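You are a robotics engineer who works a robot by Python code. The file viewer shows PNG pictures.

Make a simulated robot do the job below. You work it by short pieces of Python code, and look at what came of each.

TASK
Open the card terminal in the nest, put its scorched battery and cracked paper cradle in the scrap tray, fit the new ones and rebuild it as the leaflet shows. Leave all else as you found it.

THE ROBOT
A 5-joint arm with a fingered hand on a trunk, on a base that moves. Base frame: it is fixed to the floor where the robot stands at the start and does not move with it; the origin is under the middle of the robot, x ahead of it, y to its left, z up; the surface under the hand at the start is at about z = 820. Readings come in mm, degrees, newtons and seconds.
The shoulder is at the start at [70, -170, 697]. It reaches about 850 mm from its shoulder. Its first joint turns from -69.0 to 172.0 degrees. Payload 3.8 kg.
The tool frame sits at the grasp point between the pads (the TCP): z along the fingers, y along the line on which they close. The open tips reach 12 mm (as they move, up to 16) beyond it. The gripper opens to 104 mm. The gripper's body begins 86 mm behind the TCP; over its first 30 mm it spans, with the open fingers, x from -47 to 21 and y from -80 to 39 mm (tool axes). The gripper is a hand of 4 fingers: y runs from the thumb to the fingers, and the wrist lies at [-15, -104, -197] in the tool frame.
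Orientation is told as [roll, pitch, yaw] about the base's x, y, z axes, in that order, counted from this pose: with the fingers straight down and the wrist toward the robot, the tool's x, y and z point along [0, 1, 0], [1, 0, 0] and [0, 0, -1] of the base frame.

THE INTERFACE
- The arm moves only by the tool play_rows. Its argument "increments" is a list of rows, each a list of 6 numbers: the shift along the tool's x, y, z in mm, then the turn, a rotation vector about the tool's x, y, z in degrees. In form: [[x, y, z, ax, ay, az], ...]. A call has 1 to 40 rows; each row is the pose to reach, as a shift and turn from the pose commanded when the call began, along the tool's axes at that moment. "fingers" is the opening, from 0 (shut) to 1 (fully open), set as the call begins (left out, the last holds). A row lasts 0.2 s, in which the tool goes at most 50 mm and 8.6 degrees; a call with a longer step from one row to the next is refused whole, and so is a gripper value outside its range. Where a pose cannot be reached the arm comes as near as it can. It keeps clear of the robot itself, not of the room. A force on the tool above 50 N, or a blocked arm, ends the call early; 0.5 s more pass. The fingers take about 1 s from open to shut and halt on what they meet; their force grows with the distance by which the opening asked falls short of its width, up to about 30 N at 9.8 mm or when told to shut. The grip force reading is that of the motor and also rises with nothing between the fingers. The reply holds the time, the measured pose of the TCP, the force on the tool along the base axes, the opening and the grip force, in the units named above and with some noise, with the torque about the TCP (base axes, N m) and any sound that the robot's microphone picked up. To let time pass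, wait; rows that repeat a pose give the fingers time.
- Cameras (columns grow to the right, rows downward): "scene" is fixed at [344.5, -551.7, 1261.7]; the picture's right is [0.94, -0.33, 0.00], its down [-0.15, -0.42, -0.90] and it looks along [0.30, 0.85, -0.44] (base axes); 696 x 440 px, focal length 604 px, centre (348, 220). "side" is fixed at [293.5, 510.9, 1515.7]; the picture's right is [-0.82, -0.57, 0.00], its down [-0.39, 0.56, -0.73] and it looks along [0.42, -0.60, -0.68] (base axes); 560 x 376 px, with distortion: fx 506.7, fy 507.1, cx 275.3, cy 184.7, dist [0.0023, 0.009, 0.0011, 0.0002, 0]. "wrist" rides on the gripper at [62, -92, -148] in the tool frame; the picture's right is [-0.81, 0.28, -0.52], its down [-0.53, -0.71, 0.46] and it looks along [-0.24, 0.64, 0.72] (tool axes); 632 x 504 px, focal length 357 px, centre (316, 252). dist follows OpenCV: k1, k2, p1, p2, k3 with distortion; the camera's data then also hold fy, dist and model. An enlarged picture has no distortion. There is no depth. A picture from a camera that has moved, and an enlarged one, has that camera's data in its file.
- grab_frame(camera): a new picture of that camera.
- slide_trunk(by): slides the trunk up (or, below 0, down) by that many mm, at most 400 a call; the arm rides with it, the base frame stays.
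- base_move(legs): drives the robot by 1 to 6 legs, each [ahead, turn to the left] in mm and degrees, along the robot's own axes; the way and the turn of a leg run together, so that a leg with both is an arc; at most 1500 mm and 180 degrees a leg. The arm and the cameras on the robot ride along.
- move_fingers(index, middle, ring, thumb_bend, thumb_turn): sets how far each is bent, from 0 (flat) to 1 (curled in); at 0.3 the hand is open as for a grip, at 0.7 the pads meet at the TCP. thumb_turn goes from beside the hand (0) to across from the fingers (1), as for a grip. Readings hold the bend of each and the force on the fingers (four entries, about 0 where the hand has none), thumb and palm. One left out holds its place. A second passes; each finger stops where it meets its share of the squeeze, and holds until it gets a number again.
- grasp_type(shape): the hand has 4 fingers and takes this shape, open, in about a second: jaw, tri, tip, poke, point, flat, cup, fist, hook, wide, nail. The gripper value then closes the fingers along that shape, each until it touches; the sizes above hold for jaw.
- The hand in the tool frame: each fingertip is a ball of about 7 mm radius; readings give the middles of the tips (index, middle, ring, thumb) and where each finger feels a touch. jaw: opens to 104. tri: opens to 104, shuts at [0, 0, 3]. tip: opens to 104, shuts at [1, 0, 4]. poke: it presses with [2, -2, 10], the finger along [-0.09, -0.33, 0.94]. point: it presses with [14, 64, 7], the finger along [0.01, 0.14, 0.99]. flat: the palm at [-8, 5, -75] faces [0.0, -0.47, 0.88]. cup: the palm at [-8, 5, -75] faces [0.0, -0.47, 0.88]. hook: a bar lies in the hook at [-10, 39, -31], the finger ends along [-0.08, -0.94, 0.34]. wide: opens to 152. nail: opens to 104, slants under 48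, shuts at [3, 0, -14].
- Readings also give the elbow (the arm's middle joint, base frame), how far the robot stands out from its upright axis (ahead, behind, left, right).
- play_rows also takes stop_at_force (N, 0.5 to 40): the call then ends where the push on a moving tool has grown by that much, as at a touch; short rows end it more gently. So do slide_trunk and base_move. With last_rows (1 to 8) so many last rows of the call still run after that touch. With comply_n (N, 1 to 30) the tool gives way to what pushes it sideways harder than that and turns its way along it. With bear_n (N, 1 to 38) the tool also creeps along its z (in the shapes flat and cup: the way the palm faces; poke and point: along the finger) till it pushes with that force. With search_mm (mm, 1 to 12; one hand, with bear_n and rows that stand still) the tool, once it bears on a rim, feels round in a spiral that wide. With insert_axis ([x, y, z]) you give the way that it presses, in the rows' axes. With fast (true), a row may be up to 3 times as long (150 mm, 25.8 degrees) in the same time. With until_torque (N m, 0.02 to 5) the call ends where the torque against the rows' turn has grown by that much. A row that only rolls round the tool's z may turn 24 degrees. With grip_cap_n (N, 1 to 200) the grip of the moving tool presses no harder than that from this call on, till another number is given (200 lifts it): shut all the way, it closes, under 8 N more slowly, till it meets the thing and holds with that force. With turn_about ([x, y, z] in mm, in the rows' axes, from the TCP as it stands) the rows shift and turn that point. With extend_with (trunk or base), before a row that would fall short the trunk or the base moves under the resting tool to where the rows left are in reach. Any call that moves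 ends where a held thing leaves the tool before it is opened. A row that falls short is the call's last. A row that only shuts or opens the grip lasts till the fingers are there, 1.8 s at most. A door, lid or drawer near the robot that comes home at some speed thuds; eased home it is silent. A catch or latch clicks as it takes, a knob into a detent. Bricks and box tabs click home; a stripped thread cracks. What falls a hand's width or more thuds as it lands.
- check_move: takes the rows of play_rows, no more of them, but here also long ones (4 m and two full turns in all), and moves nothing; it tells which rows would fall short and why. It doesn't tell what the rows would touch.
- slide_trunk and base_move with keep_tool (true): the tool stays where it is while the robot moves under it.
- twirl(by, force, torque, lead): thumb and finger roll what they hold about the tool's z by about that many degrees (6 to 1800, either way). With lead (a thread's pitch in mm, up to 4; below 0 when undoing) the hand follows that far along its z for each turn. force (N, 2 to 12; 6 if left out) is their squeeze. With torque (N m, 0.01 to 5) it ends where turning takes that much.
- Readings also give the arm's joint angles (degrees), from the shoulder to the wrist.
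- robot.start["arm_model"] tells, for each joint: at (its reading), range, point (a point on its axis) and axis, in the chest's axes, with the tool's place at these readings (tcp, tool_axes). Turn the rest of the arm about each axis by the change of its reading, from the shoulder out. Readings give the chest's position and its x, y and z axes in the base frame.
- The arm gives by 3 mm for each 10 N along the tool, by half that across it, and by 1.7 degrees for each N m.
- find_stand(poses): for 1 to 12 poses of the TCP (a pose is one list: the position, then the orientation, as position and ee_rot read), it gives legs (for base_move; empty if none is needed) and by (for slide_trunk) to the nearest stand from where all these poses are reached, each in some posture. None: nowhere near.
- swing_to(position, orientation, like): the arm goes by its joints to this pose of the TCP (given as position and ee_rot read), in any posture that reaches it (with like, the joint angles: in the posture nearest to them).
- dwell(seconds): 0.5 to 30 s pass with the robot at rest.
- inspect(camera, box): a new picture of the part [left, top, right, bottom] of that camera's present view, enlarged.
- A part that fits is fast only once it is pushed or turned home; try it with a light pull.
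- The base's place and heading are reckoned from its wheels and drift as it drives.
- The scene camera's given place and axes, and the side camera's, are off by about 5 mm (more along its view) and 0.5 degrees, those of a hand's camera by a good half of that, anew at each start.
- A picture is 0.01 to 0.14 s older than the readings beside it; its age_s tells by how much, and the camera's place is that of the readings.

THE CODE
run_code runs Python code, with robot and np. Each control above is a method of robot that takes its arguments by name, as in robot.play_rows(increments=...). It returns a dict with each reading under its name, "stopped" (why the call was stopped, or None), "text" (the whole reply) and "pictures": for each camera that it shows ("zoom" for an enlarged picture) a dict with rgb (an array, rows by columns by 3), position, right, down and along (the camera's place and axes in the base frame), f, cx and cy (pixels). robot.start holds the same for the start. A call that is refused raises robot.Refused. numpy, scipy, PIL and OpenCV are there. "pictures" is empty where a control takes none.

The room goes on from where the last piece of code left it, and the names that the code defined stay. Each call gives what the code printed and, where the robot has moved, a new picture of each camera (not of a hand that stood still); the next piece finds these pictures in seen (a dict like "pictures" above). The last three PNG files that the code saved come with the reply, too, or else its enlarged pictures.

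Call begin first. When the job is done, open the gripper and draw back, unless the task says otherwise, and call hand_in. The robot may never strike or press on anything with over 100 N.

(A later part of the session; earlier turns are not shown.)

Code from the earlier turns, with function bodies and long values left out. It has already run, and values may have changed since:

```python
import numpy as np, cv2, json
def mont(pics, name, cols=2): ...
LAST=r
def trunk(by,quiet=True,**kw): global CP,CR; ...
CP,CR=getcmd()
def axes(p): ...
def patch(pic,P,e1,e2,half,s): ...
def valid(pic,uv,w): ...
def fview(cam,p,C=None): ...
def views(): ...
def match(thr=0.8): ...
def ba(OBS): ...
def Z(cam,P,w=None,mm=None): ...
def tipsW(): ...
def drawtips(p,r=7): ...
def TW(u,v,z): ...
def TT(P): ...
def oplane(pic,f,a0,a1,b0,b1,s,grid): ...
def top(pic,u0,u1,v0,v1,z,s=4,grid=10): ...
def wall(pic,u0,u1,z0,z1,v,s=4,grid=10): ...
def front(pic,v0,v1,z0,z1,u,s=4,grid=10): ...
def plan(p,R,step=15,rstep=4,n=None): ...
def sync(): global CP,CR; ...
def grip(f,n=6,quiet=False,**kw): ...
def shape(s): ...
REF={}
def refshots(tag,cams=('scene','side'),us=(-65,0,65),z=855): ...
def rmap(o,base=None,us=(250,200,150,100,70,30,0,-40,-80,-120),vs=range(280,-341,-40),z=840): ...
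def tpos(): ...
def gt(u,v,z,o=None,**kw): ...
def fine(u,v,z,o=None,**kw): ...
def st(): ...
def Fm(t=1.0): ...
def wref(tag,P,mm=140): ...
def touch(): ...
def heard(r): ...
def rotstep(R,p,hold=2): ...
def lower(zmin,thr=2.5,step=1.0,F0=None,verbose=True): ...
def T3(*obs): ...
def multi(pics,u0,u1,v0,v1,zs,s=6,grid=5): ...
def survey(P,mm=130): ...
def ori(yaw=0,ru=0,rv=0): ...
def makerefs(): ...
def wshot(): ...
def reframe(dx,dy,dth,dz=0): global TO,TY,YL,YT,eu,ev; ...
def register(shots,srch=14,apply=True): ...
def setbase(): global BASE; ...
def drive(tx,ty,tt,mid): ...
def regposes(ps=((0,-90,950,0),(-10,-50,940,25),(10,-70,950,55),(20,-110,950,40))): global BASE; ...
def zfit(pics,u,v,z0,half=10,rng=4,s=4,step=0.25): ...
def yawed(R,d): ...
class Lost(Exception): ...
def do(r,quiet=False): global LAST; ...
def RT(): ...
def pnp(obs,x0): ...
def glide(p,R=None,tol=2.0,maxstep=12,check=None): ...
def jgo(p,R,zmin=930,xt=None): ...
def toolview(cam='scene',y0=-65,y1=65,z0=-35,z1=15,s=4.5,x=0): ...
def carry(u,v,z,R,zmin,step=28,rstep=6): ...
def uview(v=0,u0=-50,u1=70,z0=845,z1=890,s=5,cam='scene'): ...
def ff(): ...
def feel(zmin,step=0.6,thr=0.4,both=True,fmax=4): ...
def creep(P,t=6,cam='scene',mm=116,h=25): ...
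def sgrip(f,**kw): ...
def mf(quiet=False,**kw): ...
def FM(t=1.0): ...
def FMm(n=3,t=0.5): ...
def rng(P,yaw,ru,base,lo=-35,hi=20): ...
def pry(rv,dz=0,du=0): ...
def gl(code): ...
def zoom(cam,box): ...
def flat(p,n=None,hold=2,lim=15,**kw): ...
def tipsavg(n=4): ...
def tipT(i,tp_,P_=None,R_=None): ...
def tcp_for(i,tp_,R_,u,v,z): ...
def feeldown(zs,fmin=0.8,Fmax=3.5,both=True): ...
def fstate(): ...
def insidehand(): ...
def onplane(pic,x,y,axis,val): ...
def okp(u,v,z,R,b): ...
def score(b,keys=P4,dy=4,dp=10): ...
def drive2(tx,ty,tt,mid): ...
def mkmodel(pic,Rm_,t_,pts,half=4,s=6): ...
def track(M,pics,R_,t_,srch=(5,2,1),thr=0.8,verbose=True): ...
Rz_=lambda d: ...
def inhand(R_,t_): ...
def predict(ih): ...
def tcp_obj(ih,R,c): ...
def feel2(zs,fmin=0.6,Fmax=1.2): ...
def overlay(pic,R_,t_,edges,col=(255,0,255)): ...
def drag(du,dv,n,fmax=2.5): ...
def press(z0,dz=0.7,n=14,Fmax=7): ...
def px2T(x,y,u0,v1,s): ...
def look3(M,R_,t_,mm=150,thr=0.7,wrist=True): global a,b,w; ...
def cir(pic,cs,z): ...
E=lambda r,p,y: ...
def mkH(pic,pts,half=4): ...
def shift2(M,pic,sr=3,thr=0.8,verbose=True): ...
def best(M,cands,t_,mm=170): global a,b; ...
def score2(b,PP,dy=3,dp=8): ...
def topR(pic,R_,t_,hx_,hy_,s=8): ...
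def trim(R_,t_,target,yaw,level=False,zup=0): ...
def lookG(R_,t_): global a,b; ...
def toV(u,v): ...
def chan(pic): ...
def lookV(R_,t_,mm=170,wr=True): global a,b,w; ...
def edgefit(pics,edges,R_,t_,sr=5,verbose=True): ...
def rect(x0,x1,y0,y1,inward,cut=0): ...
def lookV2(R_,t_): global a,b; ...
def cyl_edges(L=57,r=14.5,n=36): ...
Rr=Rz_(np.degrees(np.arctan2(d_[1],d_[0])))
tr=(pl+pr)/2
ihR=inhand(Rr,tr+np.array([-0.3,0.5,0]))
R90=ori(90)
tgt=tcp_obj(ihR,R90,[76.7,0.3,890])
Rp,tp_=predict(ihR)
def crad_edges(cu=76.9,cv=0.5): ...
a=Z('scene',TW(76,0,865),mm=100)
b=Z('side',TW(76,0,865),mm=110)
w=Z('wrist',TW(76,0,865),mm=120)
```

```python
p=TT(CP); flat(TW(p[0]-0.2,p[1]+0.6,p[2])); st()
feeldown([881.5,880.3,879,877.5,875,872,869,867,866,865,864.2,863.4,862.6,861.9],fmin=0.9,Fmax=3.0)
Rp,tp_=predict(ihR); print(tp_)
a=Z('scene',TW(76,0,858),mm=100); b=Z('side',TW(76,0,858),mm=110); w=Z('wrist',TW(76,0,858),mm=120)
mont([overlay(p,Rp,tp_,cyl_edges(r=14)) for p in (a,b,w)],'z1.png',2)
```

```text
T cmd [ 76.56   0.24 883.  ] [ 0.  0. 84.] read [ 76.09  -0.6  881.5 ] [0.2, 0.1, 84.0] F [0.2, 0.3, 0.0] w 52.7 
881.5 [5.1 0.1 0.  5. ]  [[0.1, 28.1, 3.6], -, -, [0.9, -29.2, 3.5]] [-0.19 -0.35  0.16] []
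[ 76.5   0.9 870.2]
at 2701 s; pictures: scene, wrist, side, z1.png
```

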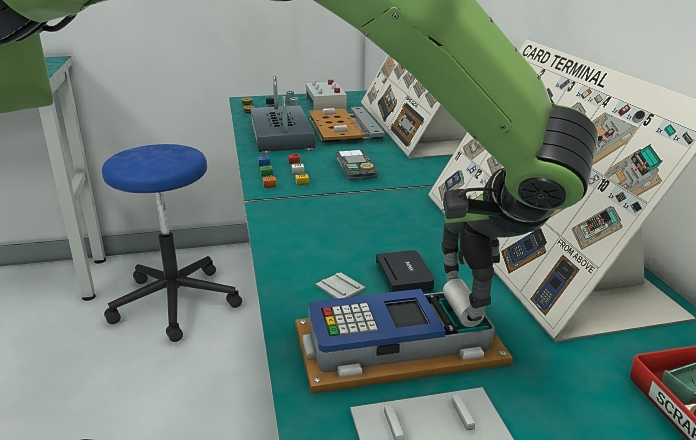

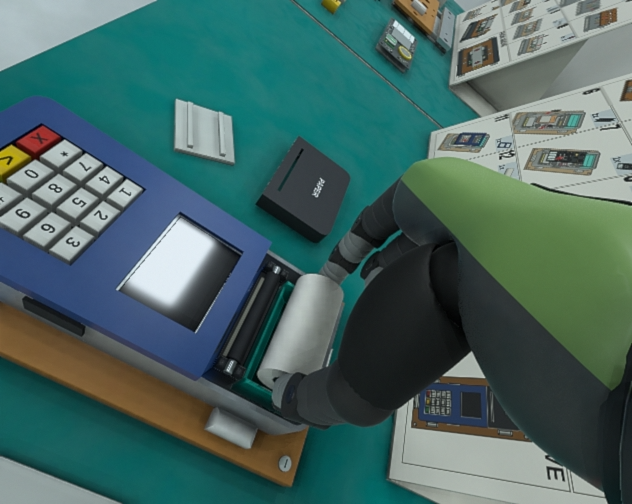

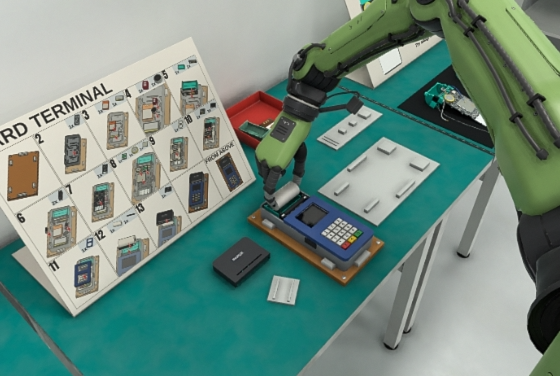

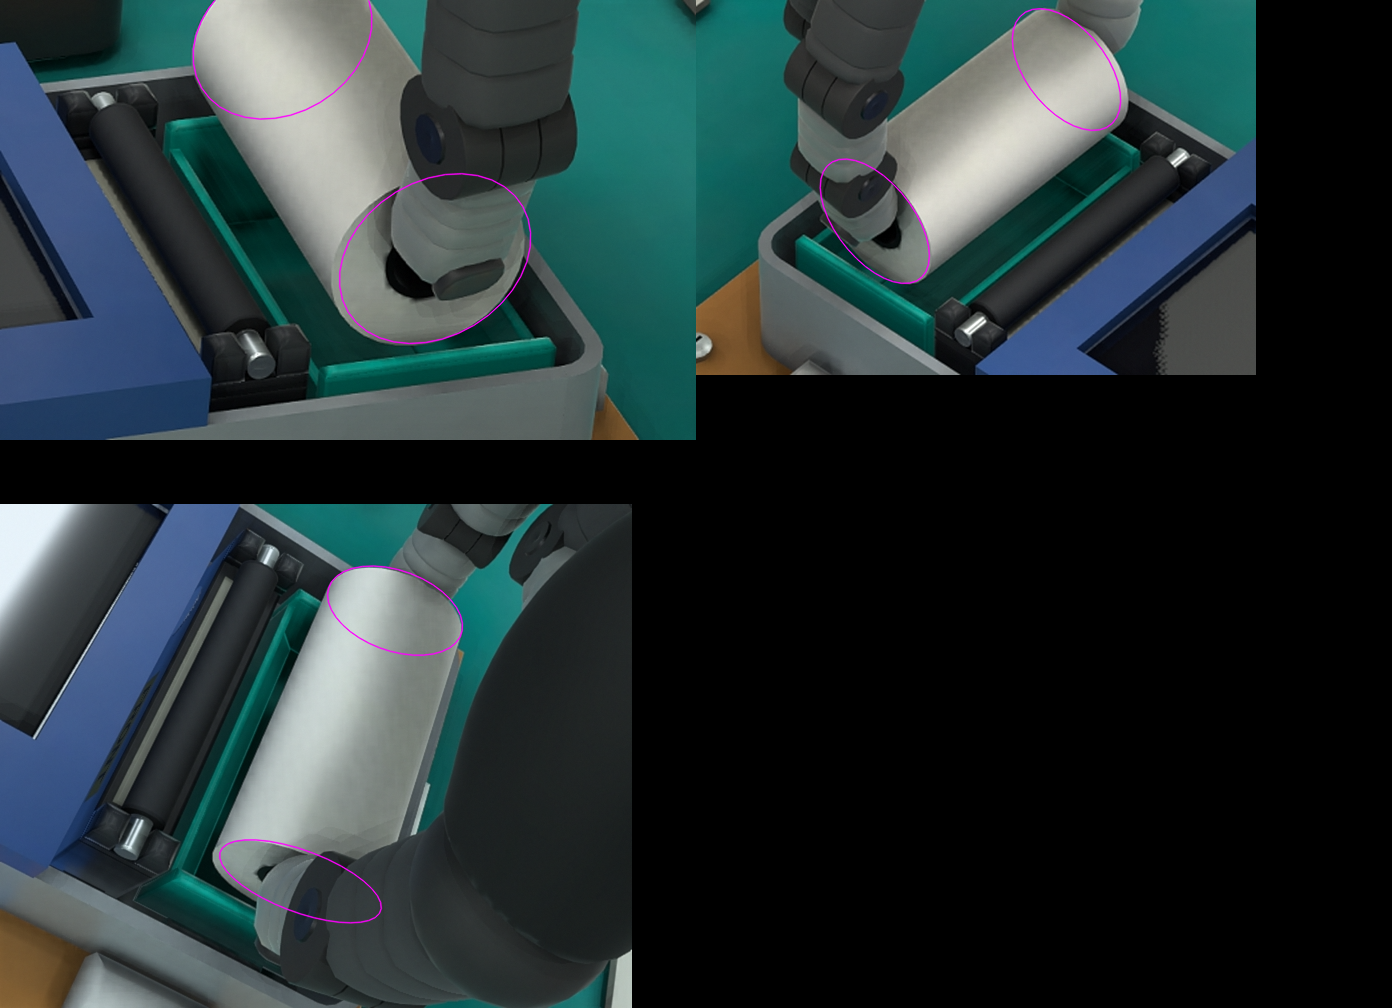

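```python
def down(zs,Fmax=1.2,fmin=2.0):
    for z in zs:
        trunk(z-CP[2]); h=heard(LAST); F=FM(0.5); f_=ff()
        print(round(CP[2],1),np.round(F,2),f_,touch(),h)
        if F[2]>Fmax or np.hypot(F[0],F[1])>2.0 or min(f_[0],f_[3])<fmin or h: return True
    return False
down([880.3,879,877.5,875,871,868,866.5,865.3,864.3,863.4,862.6,861.9])
Rp,tp_=predict(ihR); print(tp_)
a=Z('scene',TW(76,0,858),mm=100); b=Z('side',TW(76,0,858),mm=110); w=Z('wrist',TW(76,0,858),mm=120)
mont([overlay(p,Rp,tp_,cyl_edges(r=14)) for p in (a,b,w)],'z1.png',2)
```

```text
880.3 [[-0.43 -0.01 -0.08]
 [ 0.02  0.    0.02]] [4.5 0.1 0.1 4.4]  [[-0.1, 28.3, 4.2], -, -, [0.0, -28.9, 2.2]] []
Traceback (most recent call last):
  File "code320", line 7, in <module>
    down([880.3,879,877.5,875,871,868,866.5,865.3,864.3,863.4,862.6,861.9])
    ~~~~^^^^^^^^^^^^^^^^^^^^^^^^^^^^^^^^^^^^^^^^^^^^^^^^^^^^^^^^^^^^^^^^^^^
  File "code320", line 5, in down
    if F[2]>Fmax or np.hypot(F[0],F[1])>2.0 or min(f_[0],f_[3])<fmin or h: return True
       ~^^^
IndexError: tuple index out of range
at 2702 s; pictures: scene, wrist, side
```

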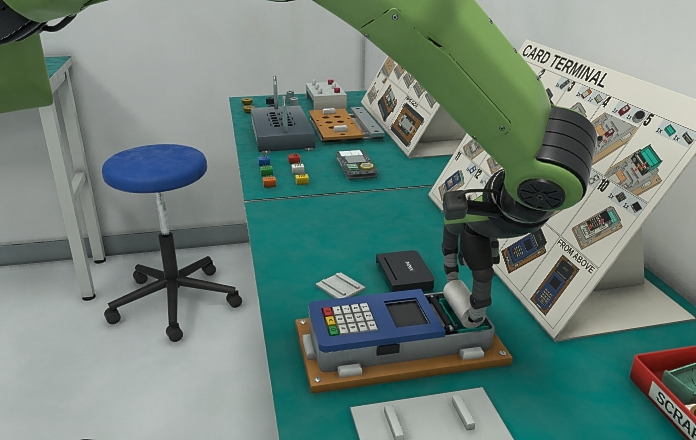

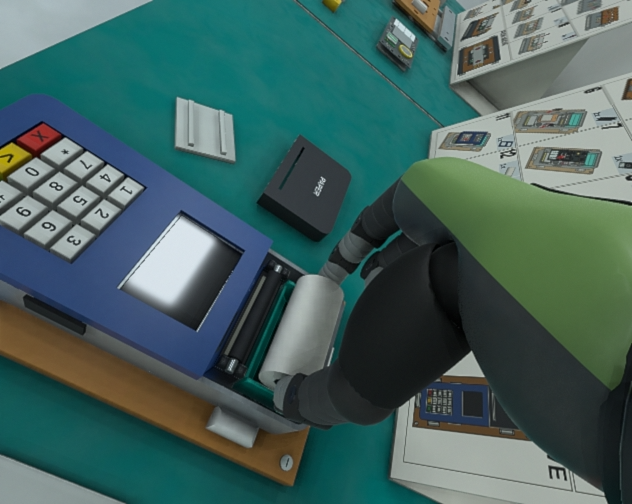

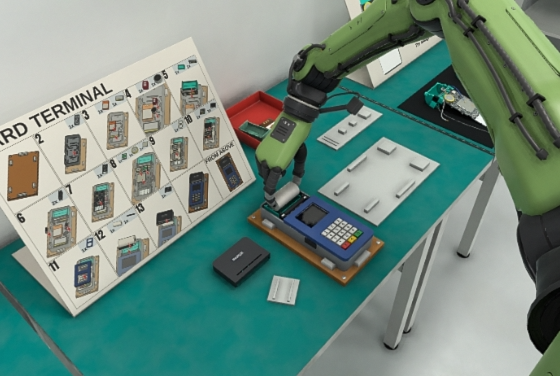

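```python
def down(zs,Fmax=1.2,fmin=2.0):
    for z in zs:
        trunk(z-CP[2]); h=heard(LAST); F,M_=FM(0.5); f_=ff()
        print(round(CP[2],1),np.round(F,2),f_,touch(),h)
        if F[2]>Fmax or np.hypot(F[0],F[1])>2.0 or min(f_[0],f_[3])<fmin or h: return True
    return False
down([879,877.5,875,871,868,866.5,865.3,864.3,863.4,862.6,861.9])
Rp,tp_=predict(ihR); print(tp_)
a=Z('scene',TW(76,0,858),mm=100); b=Z('side',TW(76,0,858),mm=110); w=Z('wrist',TW(76,0,858),mm=120)
mont([overlay(p,Rp,tp_,cyl_edges(r=14)) for p in (a,b,w)],'z1.png',2)
```

```text
879.0 [ 0.09 -0.19 -0.65] [4.9 0.1 0.1 4.9]  [[0.4, 27.8, 3.3], -, -, [-0.6, -28.2, 3.4]] []
877.5 [-0.09  0.36 -0.2 ] [4.9 0.  0.  4.9]  [[0.1, 27.5, 4.3], -, -, [0.7, -29.5, 2.6]] []
875.0 [-0.09  0.28 -0.01] [4.8 0.  0.1 5. ]  [[0.2, 27.7, 3.7], -, -, [-0.2, -29.3, 2.4]] []
871.0 [-0.12  0.28 -0.14] [4.9 0.  0.1 4.9]  [[0.1, 28.0, 3.9], -, -, [-0.1, -29.0, 3.0]] []
868.0 [0.4  0.63 0.04] [5.  0.  0.  4.9]  [[-0.1, 27.6, 4.5], -, -, [-0.1, -28.4, 2.7]] []
866.5 [-0.15 -0.08 -0.37] [5.  0.  0.  5.3]  [[0.0, 28.8, 3.6], -, -, [1.1, -29.8, 3.5]] []
865.3 [-0.5   0.68  0.84] [5.1 0.  0.  6.1]  [[0.1, 28.1, 4.0], -, -, [0.0, -30.1, 4.6]] []
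864.3 [0.52 0.77 0.99] [6.2 0.1 0.  7.1]  [[-0.1, 29.9, 4.7], -, -, [-0.1, -31.5, 5.1]] []
863.4 [-0.22 -0.32  2.51] [9.  0.  0.  9.2]  [[1.3, 31.5, 5.0], -, -, [1.2, -32.0, 4.1]] []
[ 76.5   0.9 852.1]
at 2713 s; pictures: scene, wrist, side, z1.png
```

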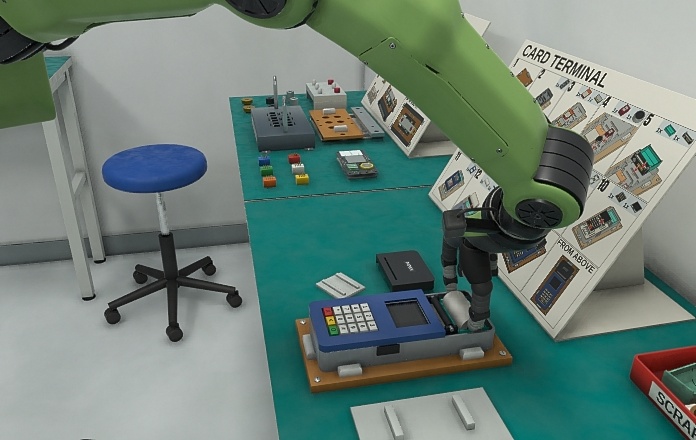

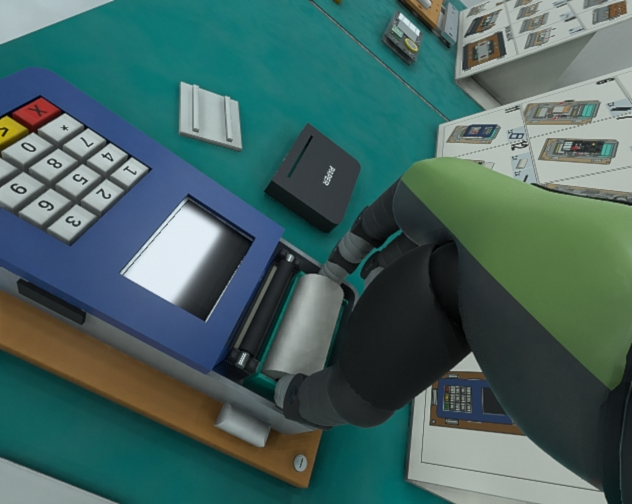

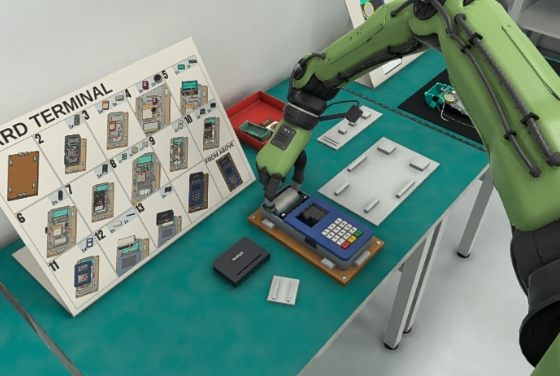

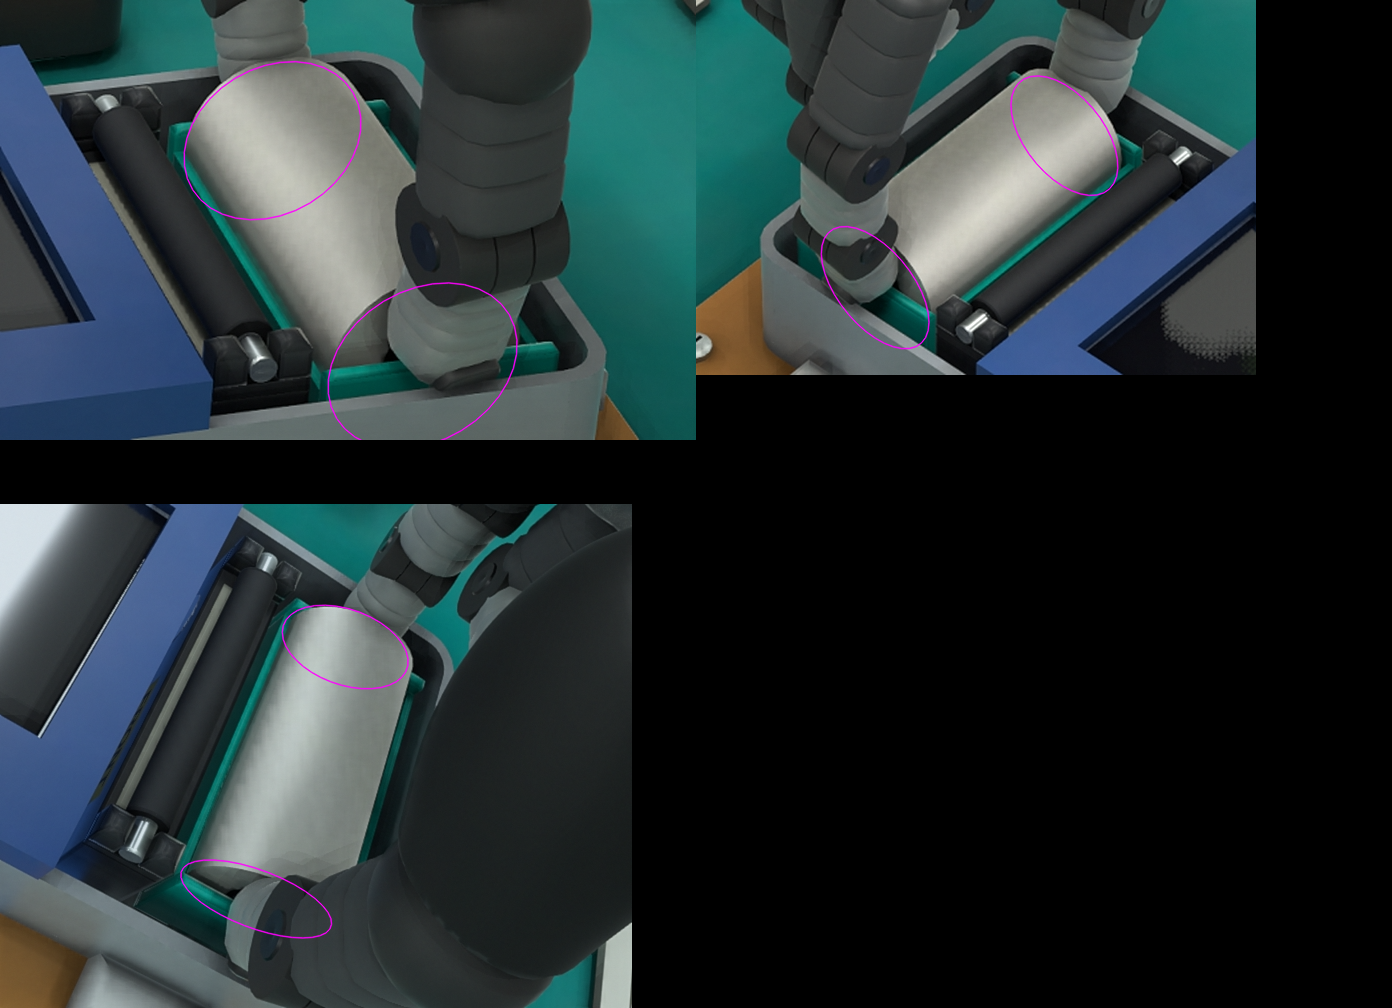

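```python
trunk(865.5-CP[2]); print(ff(),touch())
sgrip(0.535); print(heard(LAST))
trunk(4); print(ff(),touch(),heard(LAST))
trunk(40); print(ff(),touch(),heard(LAST))
do(robot.play_rows(increments=[[0]*6],grip_cap_n=200),True)
Rs=Rz_(90); ts=np.array([76.9,0.5,850.5])
a=Z('scene',TW(76,0,858),mm=100); b=Z('side',TW(76,0,858),mm=110); w=Z('wrist',TW(76,0,858),mm=120)
mont([overlay(p,Rs,ts,cyl_edges(r=14)) for p in (a,b,w)],'z1.png',2)
```

```text
[5.  0.  0.1 5.3]  [[0.2, 28.2, 4.4], -, -, [-0.3, -29.0, 3.5]]
w 54.4 f 0.2 [4.8, 0.0, 0.0, 0.0, 5.0, 0.1] tips [[0.5, 33.7, 4.2], [-9.2, -3.2, -56.4], [-25.0, -5.4, -64.0], [-0.1, -35.3, 2.7]] F [0.6, 0.0, 0.0]
[]
[0.  0.1 0.  0. ] - []
[0.1 0.1 0.  0. ] - []
at 2717 s; pictures: scene, wrist, side, z1.png
```

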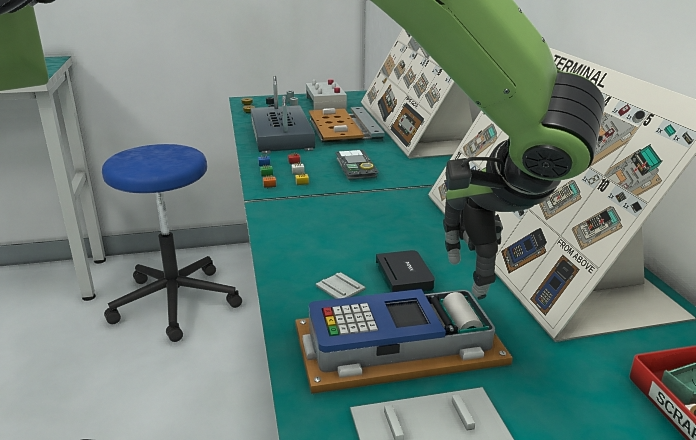

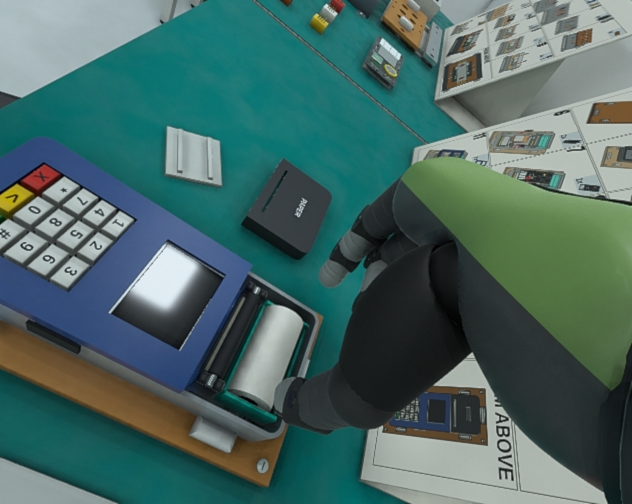

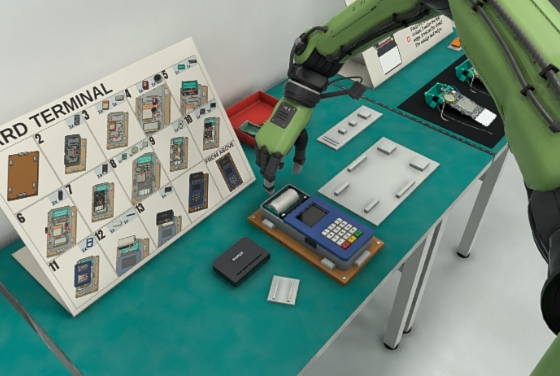

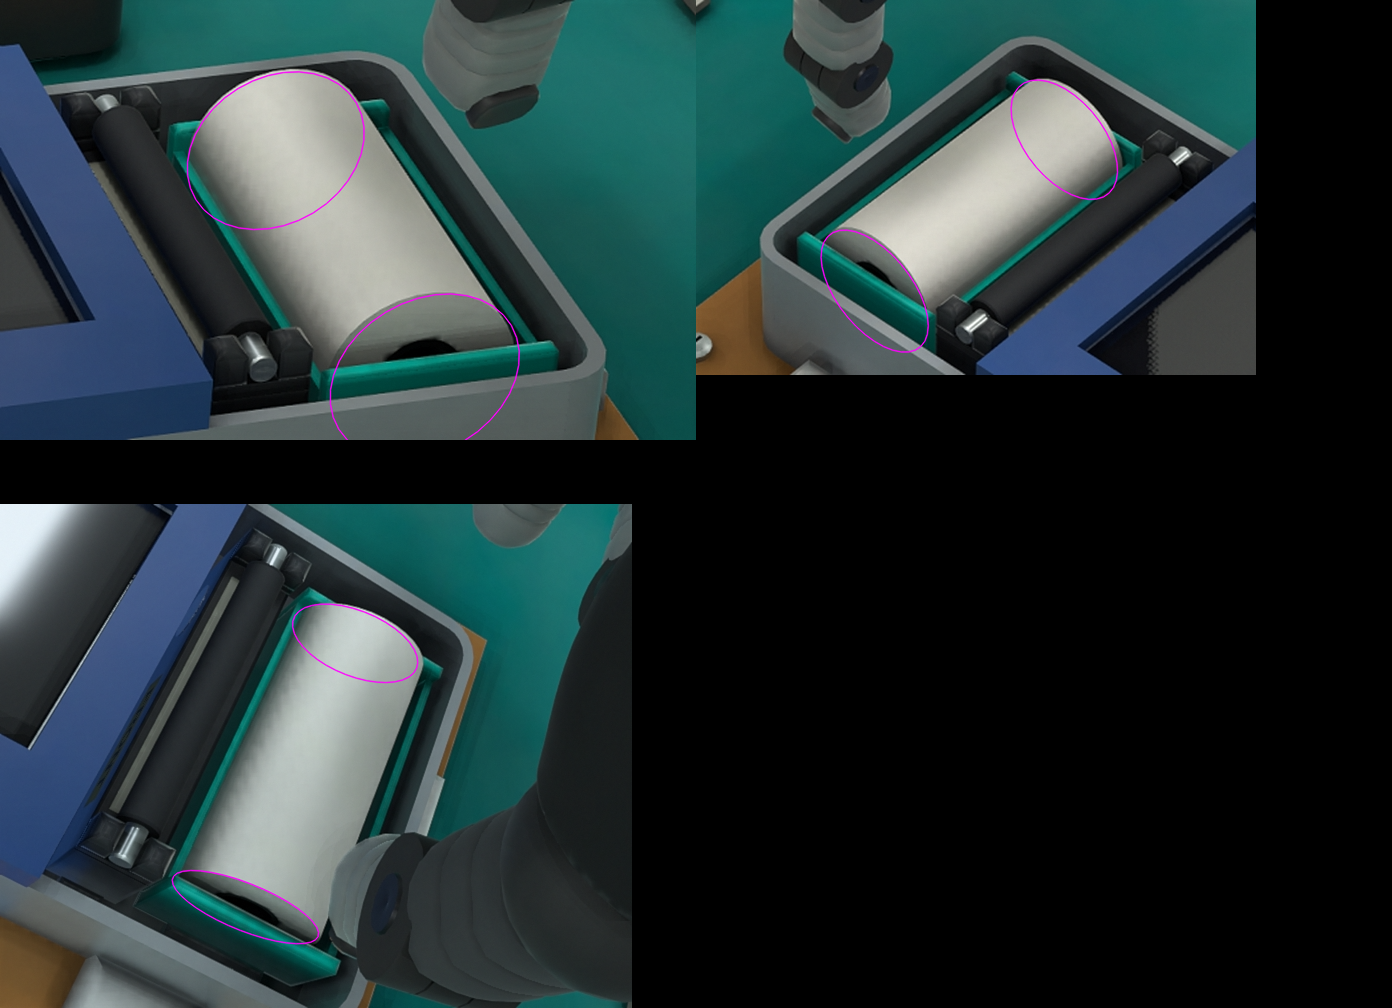

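```python
fine(76,60,935,ori(90),zmin=905)
shape('tri')
la=Z('scene',TW(52,138,835),mm=130); lb=Z('side',TW(52,138,835),mm=130); lw=Z('wrist',TW(52,138,835),mm=130)
print(REF.keys(), type(REF['closed']['scene']))
mont([la,lb,lw],'z1.png',2)
mont([REF['closed']['scene'],REF['closed']['side']],'z2.png',2)
```

```text
T cmd [ 75.9   59.63 934.68] [-0.02  0.03 83.84] read [ 76.99  59.04 936.1 ] [0.0, -0.2, 84.1] F [0.3, -0.1, -0.4] w 56.6 
dict_keys(['closed', 'bay', 'open', 'frame', 'frpark', 'board', 'bdpark', 'bat', 'baybat', 'newparts', 'board2', 'frame2', 'kd']) <class 'list'>
Traceback (most recent call last):
  File "code323", line 6, in <module>
    mont([REF['closed']['scene'],REF['closed']['side']],'z2.png',2)
    ~~~~^^^^^^^^^^^^^^^^^^^^^^^^^^^^^^^^^^^^^^^^^^^^^^^^^^^^^^^^^^^
  File "code2", line 9, in mont
    h=max(i.shape[0] for i in ims); w=max(i.shape[1] for i in ims)
  File "code2", line 9, in <genexpr>
    h=max(i.shape[0] for i in ims); w=max(i.shape[1] for i in ims)
          ^^^^^^^
AttributeError: 'list' object has no attribute 'shape'
at 2721 s; pictures: scene, wrist, side, z1.png
```

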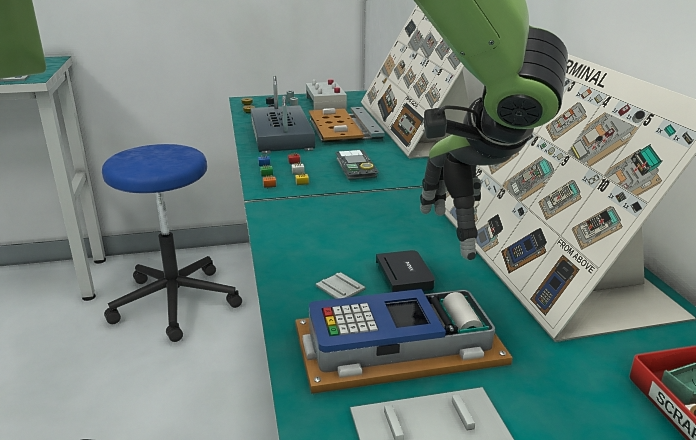

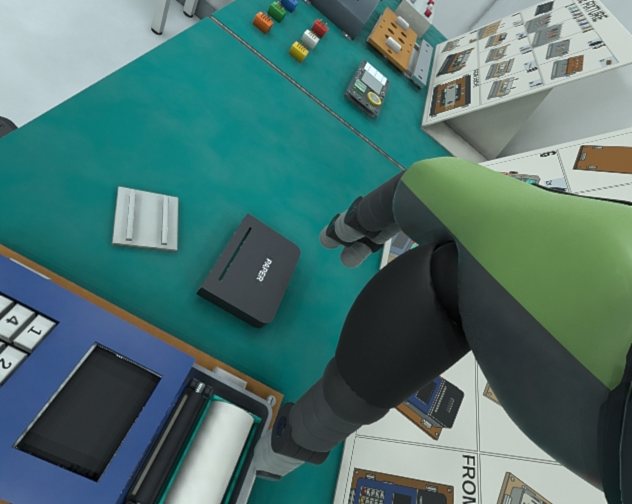

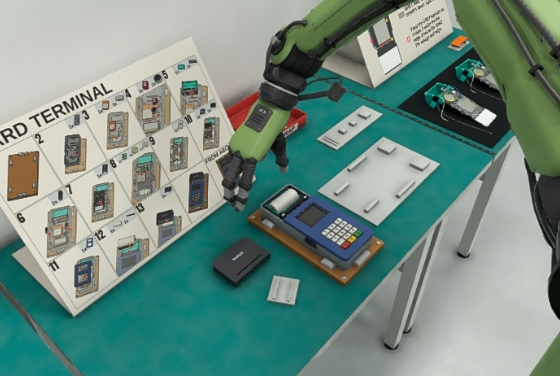

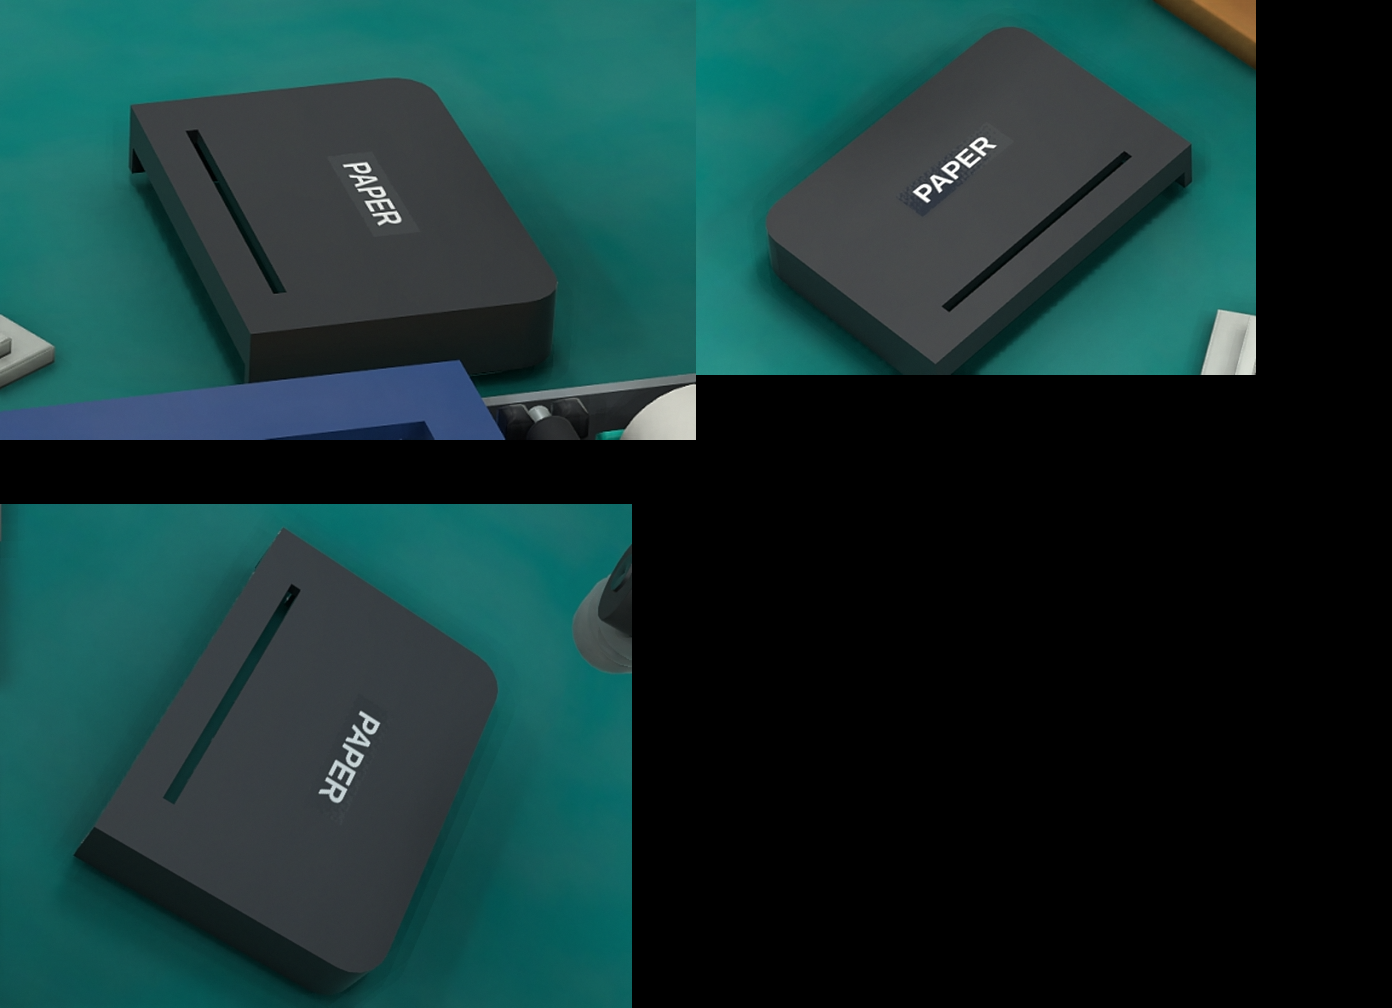

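```python
o=lambda x,y:(x-696,y)
pts={'FL':((la,131,105),(lb,*o(935,364)),(lw,283,528-504)),
     'FR':((la,253,334),(lb,*o(1191,146)),(lw,95,827-504)),
     'sLf':((la,186,131),(lb,*o(948,311)),(lw,292,584-504)),
     'sLr':((la,198,130),(lb,*o(941,306)),(lw,301,590-504)),
     'sRf':((la,274,294),(lb,*o(1132,156)),(lw,163,798-504)),
     'sRr':((la,286,292),(lb,*o(1125,151)),(lw,174,804-504))}
PL={}
for k,v in pts.items():
    PL[k]=T3(*v)[0]; print(k,T3(*v),T3(*v[:2]))
print(len(REF['closed']['scene']),len(REF['closed']['side']))
mont(REF['closed']['scene']+REF['closed']['side'],'z2.png',2)
```

```text
FL (array([ 21.5, 181.5, 839. ]), array([0.2, 0. , 0.2])) (array([ 21.4, 181.6, 839.1]), array([0.1, 0.1]))
FR (array([ 21.7,  97.5, 838.6]), array([0.4, 0.4, 0.4])) (array([ 21.5,  97.7, 838.8]), array([0.3, 0.3]))
sLf (array([ 29.4, 169.5, 839.1]), array([0.3, 0.1, 0.2])) (array([ 29.2, 169.5, 839.2]), array([0.2, 0.2]))
sLr (array([ 31.7, 169.5, 839.1]), array([0.2, 0. , 0.2])) (array([ 31.6, 169.5, 839.1]), array([0.1, 0.1]))
sRf (array([ 29.3, 109.3, 839. ]), array([0.3, 0.1, 0.4])) (array([ 29.1, 109.4, 839.2]), array([0., 0.]))
sRr (array([ 31.6, 109.3, 839.1]), array([0.3, 0.2, 0.4])) (array([ 31.3, 109.4, 839.3]), array([0., 0.]))
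4 4
at 2721 s; pictures: z2.png
```

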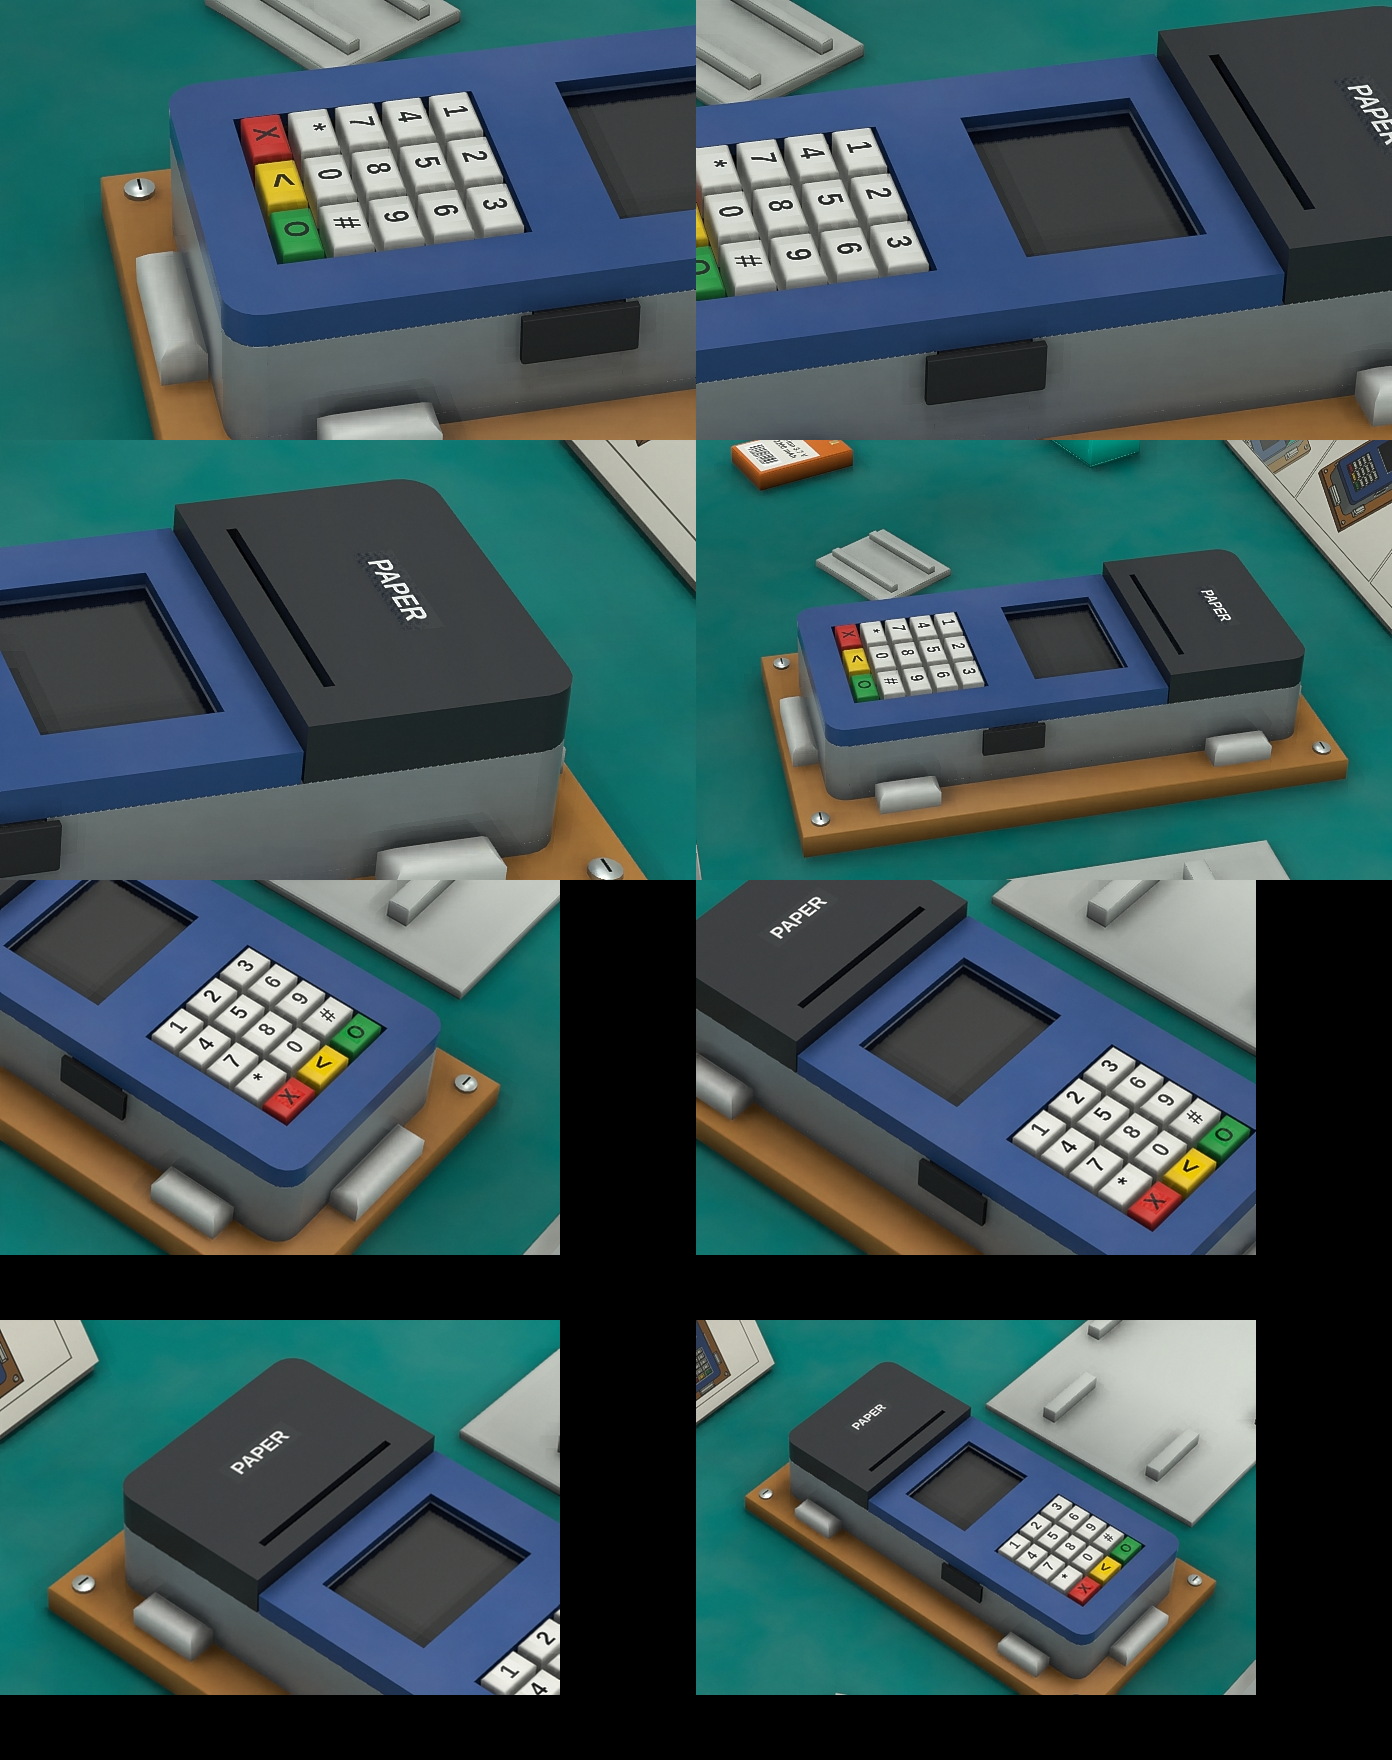

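```python
cs=REF['closed']['scene'][2]; cd=REF['closed']['side'][2]
def lid_edges():
    e=[]
    P=[(-30,-42),(-30,42),(20,42)]+[(20+10*np.sin(a),32+10*np.cos(a)) for a in np.linspace(0,np.pi/2,6)[1:]]+[(20+10*np.cos(a),-32-10*np.sin(a)) for a in np.linspace(0,np.pi/2,6)]
    P=[np.array([x,y,0.]) for x,y in P]
    e+=[(P[i],P[(i+1)%len(P)]) for i in range(len(P))]
    S=[np.array([x,y,0.]) for x,y in [(-22.2,-30),(-22.2,30),(-19.9,30),(-19.9,-30)]]
    e+=[(S[i],S[(i+1)%4]) for i in range(4)]
    for y in (-42,42): e.append((np.array([-30,y,0.]),np.array([-30,y,-14.])))
    return e
RL=Rz_(0); tL=np.array([51.5,139.5,839.1])
ptsL=[(-30,42,0),(-30,-42,0),(-21,30,0),(-21,-30,0),(27,39,0),(27,-39,0),(8,8,0),(8,-8,0)]
print(T3((cs,176,505-440),(cd,259,1582-1320)),T3((cs,306,726-440),(cd,434,1438-1320)))
print('cover corners ref',T3((cs,173,529-440),(cd,261,1595-1320)),T3((cs,302,750-440),(cd,436,1452-1320)))
na=Z('scene',TW(70,0,862),mm=130); nb=Z('side',TW(70,0,862),mm=150)
mont([overlay(p,RL,tL,lid_edges()) for p in (la,lb,lw)],'z1.png',2)
mont([na,nb,overlay(cs,RL,np.array([70.4,0.5,872.4]),lid_edges()),overlay(cd,RL,np.array([70.4,0.5,872.4]),lid_edges())],'z2.png',2)
```

```text
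(array([ 39.6,  35.1, 872.1]), array([0.4, 0.4])) (array([ 38.4, -48.3, 872. ]), array([0., 0.]))
cover corners ref (array([ 39.1,  34.5, 866.2]), array([0.3, 0.3])) (array([ 37.7, -48.6, 866.4]), array([0.2, 0.2]))
at 2721 s; pictures: z1.png, z2.png
```

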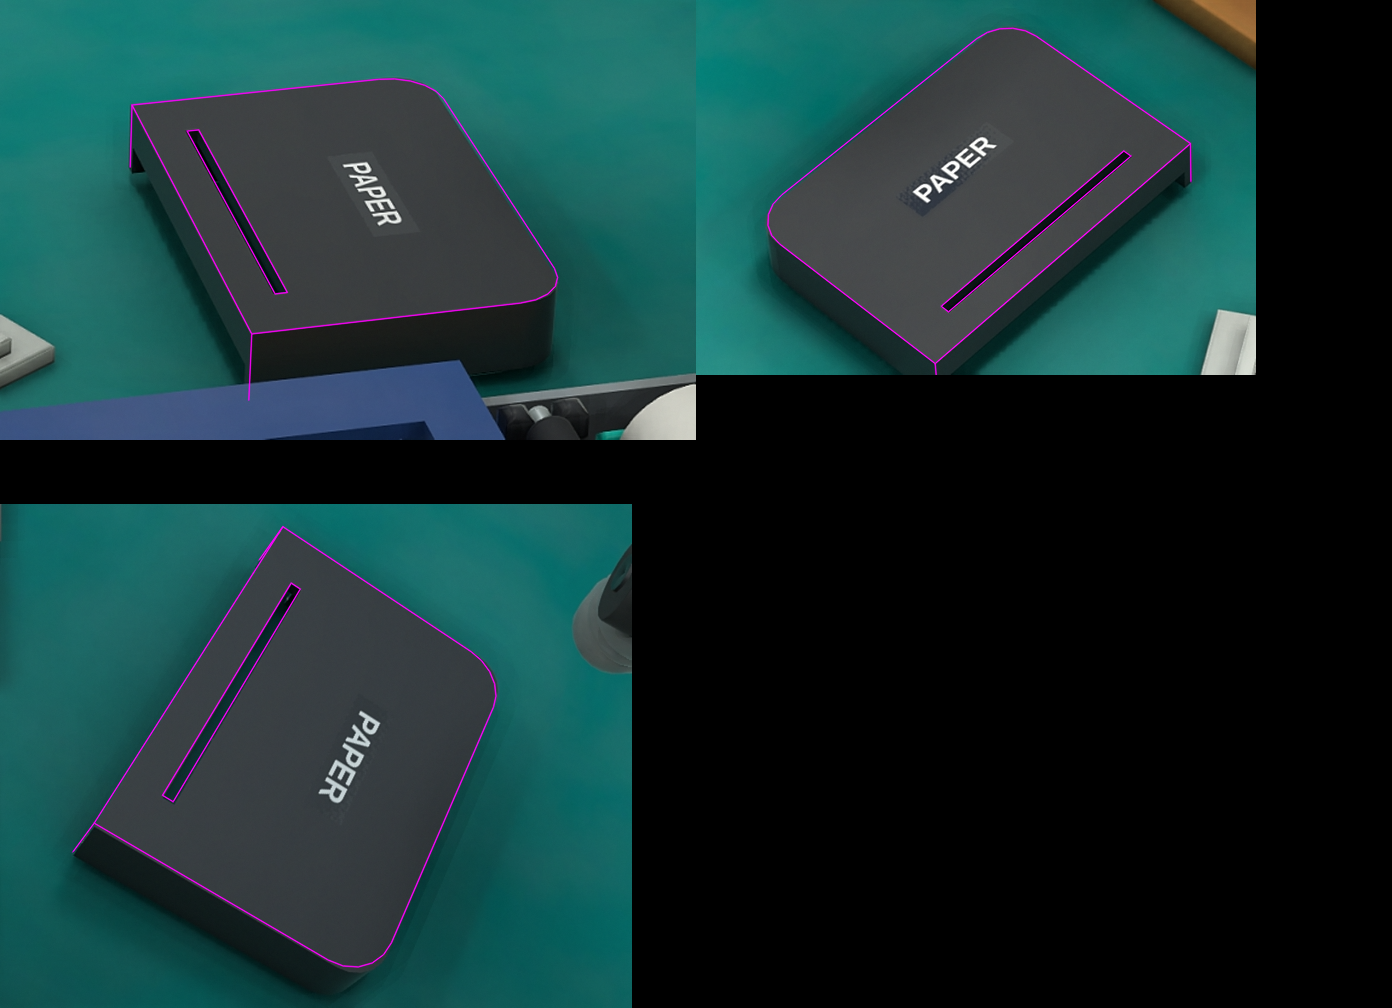

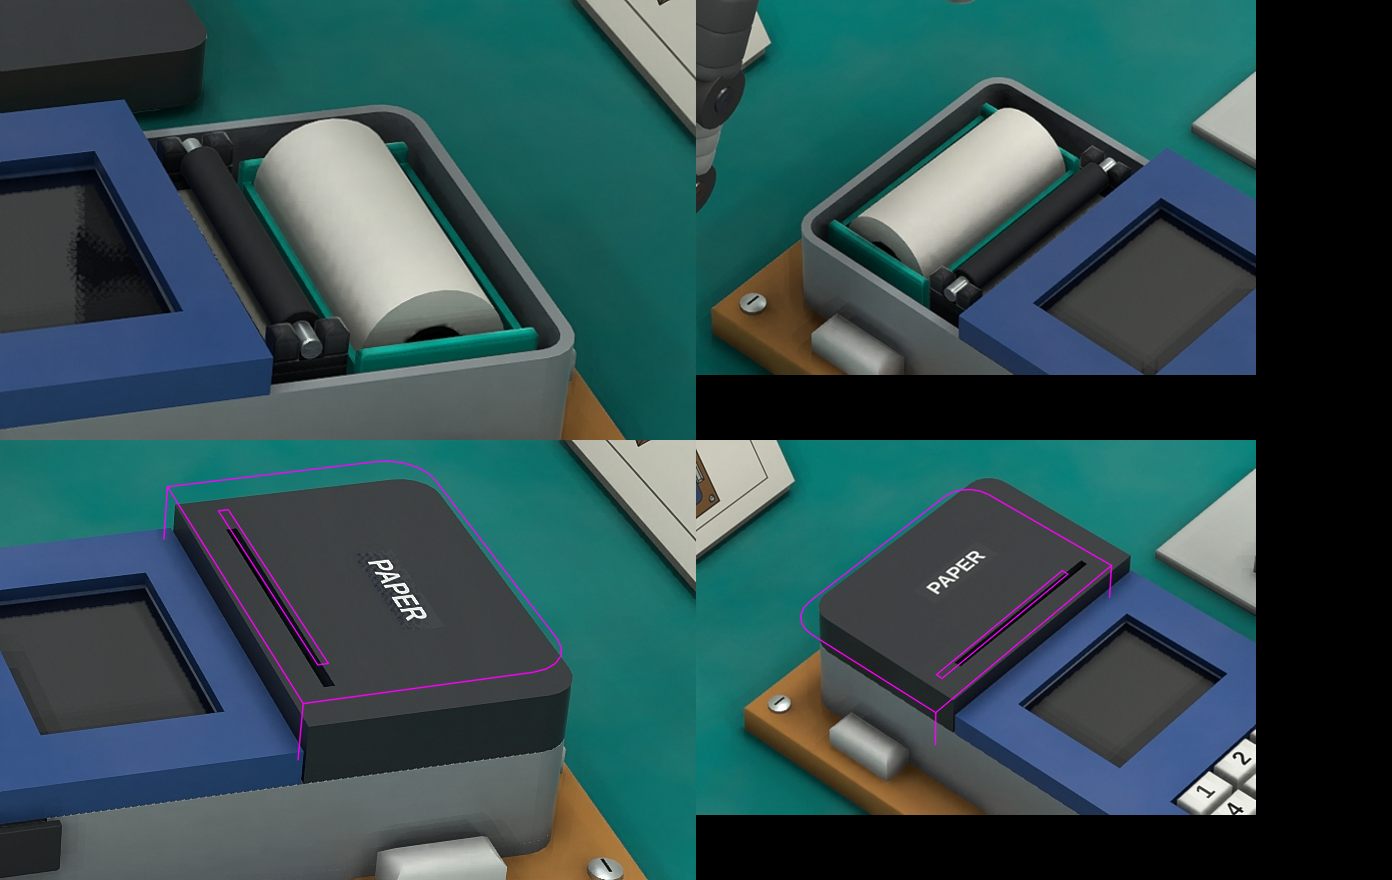

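```python
c1=T3((na,124,100),(nb,960-696,317)); c2=T3((na,272,358),(nb,1166-696,149)); print(c1,c2)
tgtL=np.array([(c1[0][0]+c2[0][0])/2+0.6+30,(c1[0][1]+c2[0][1])/2,872.3]); print(tgtL)
ML=None
try:
    ML=mkmodel(lb,RL,tL,[(-27,39,0),(-27,-39,0),(-21,29,0),(-21,-29,0),(24,36,0),(24,-36,0),(8,8,0),(8,-8,0),(8,0,0)],6)
    print('model ok',type(ML))
except Exception as e: print('err',e)
nw=Z('wrist',TW(70,0,862),mm=150)
mont([overlay(p,Rz_(-0.2),tgtL+np.array([0,0,-13.9]),lid_edges()[:14]) for p in (na,nb,nw)],'z1.png',2)
```

```text
(array([ 39.6,  41.7, 866.1]), array([0.2, 0.2])) (array([ 39. , -42.2, 866. ]), array([0., 0.]))
[ 69.9   -0.25 872.3 ]
model ok <class 'list'>
at 2721 s; pictures: z1.png
```

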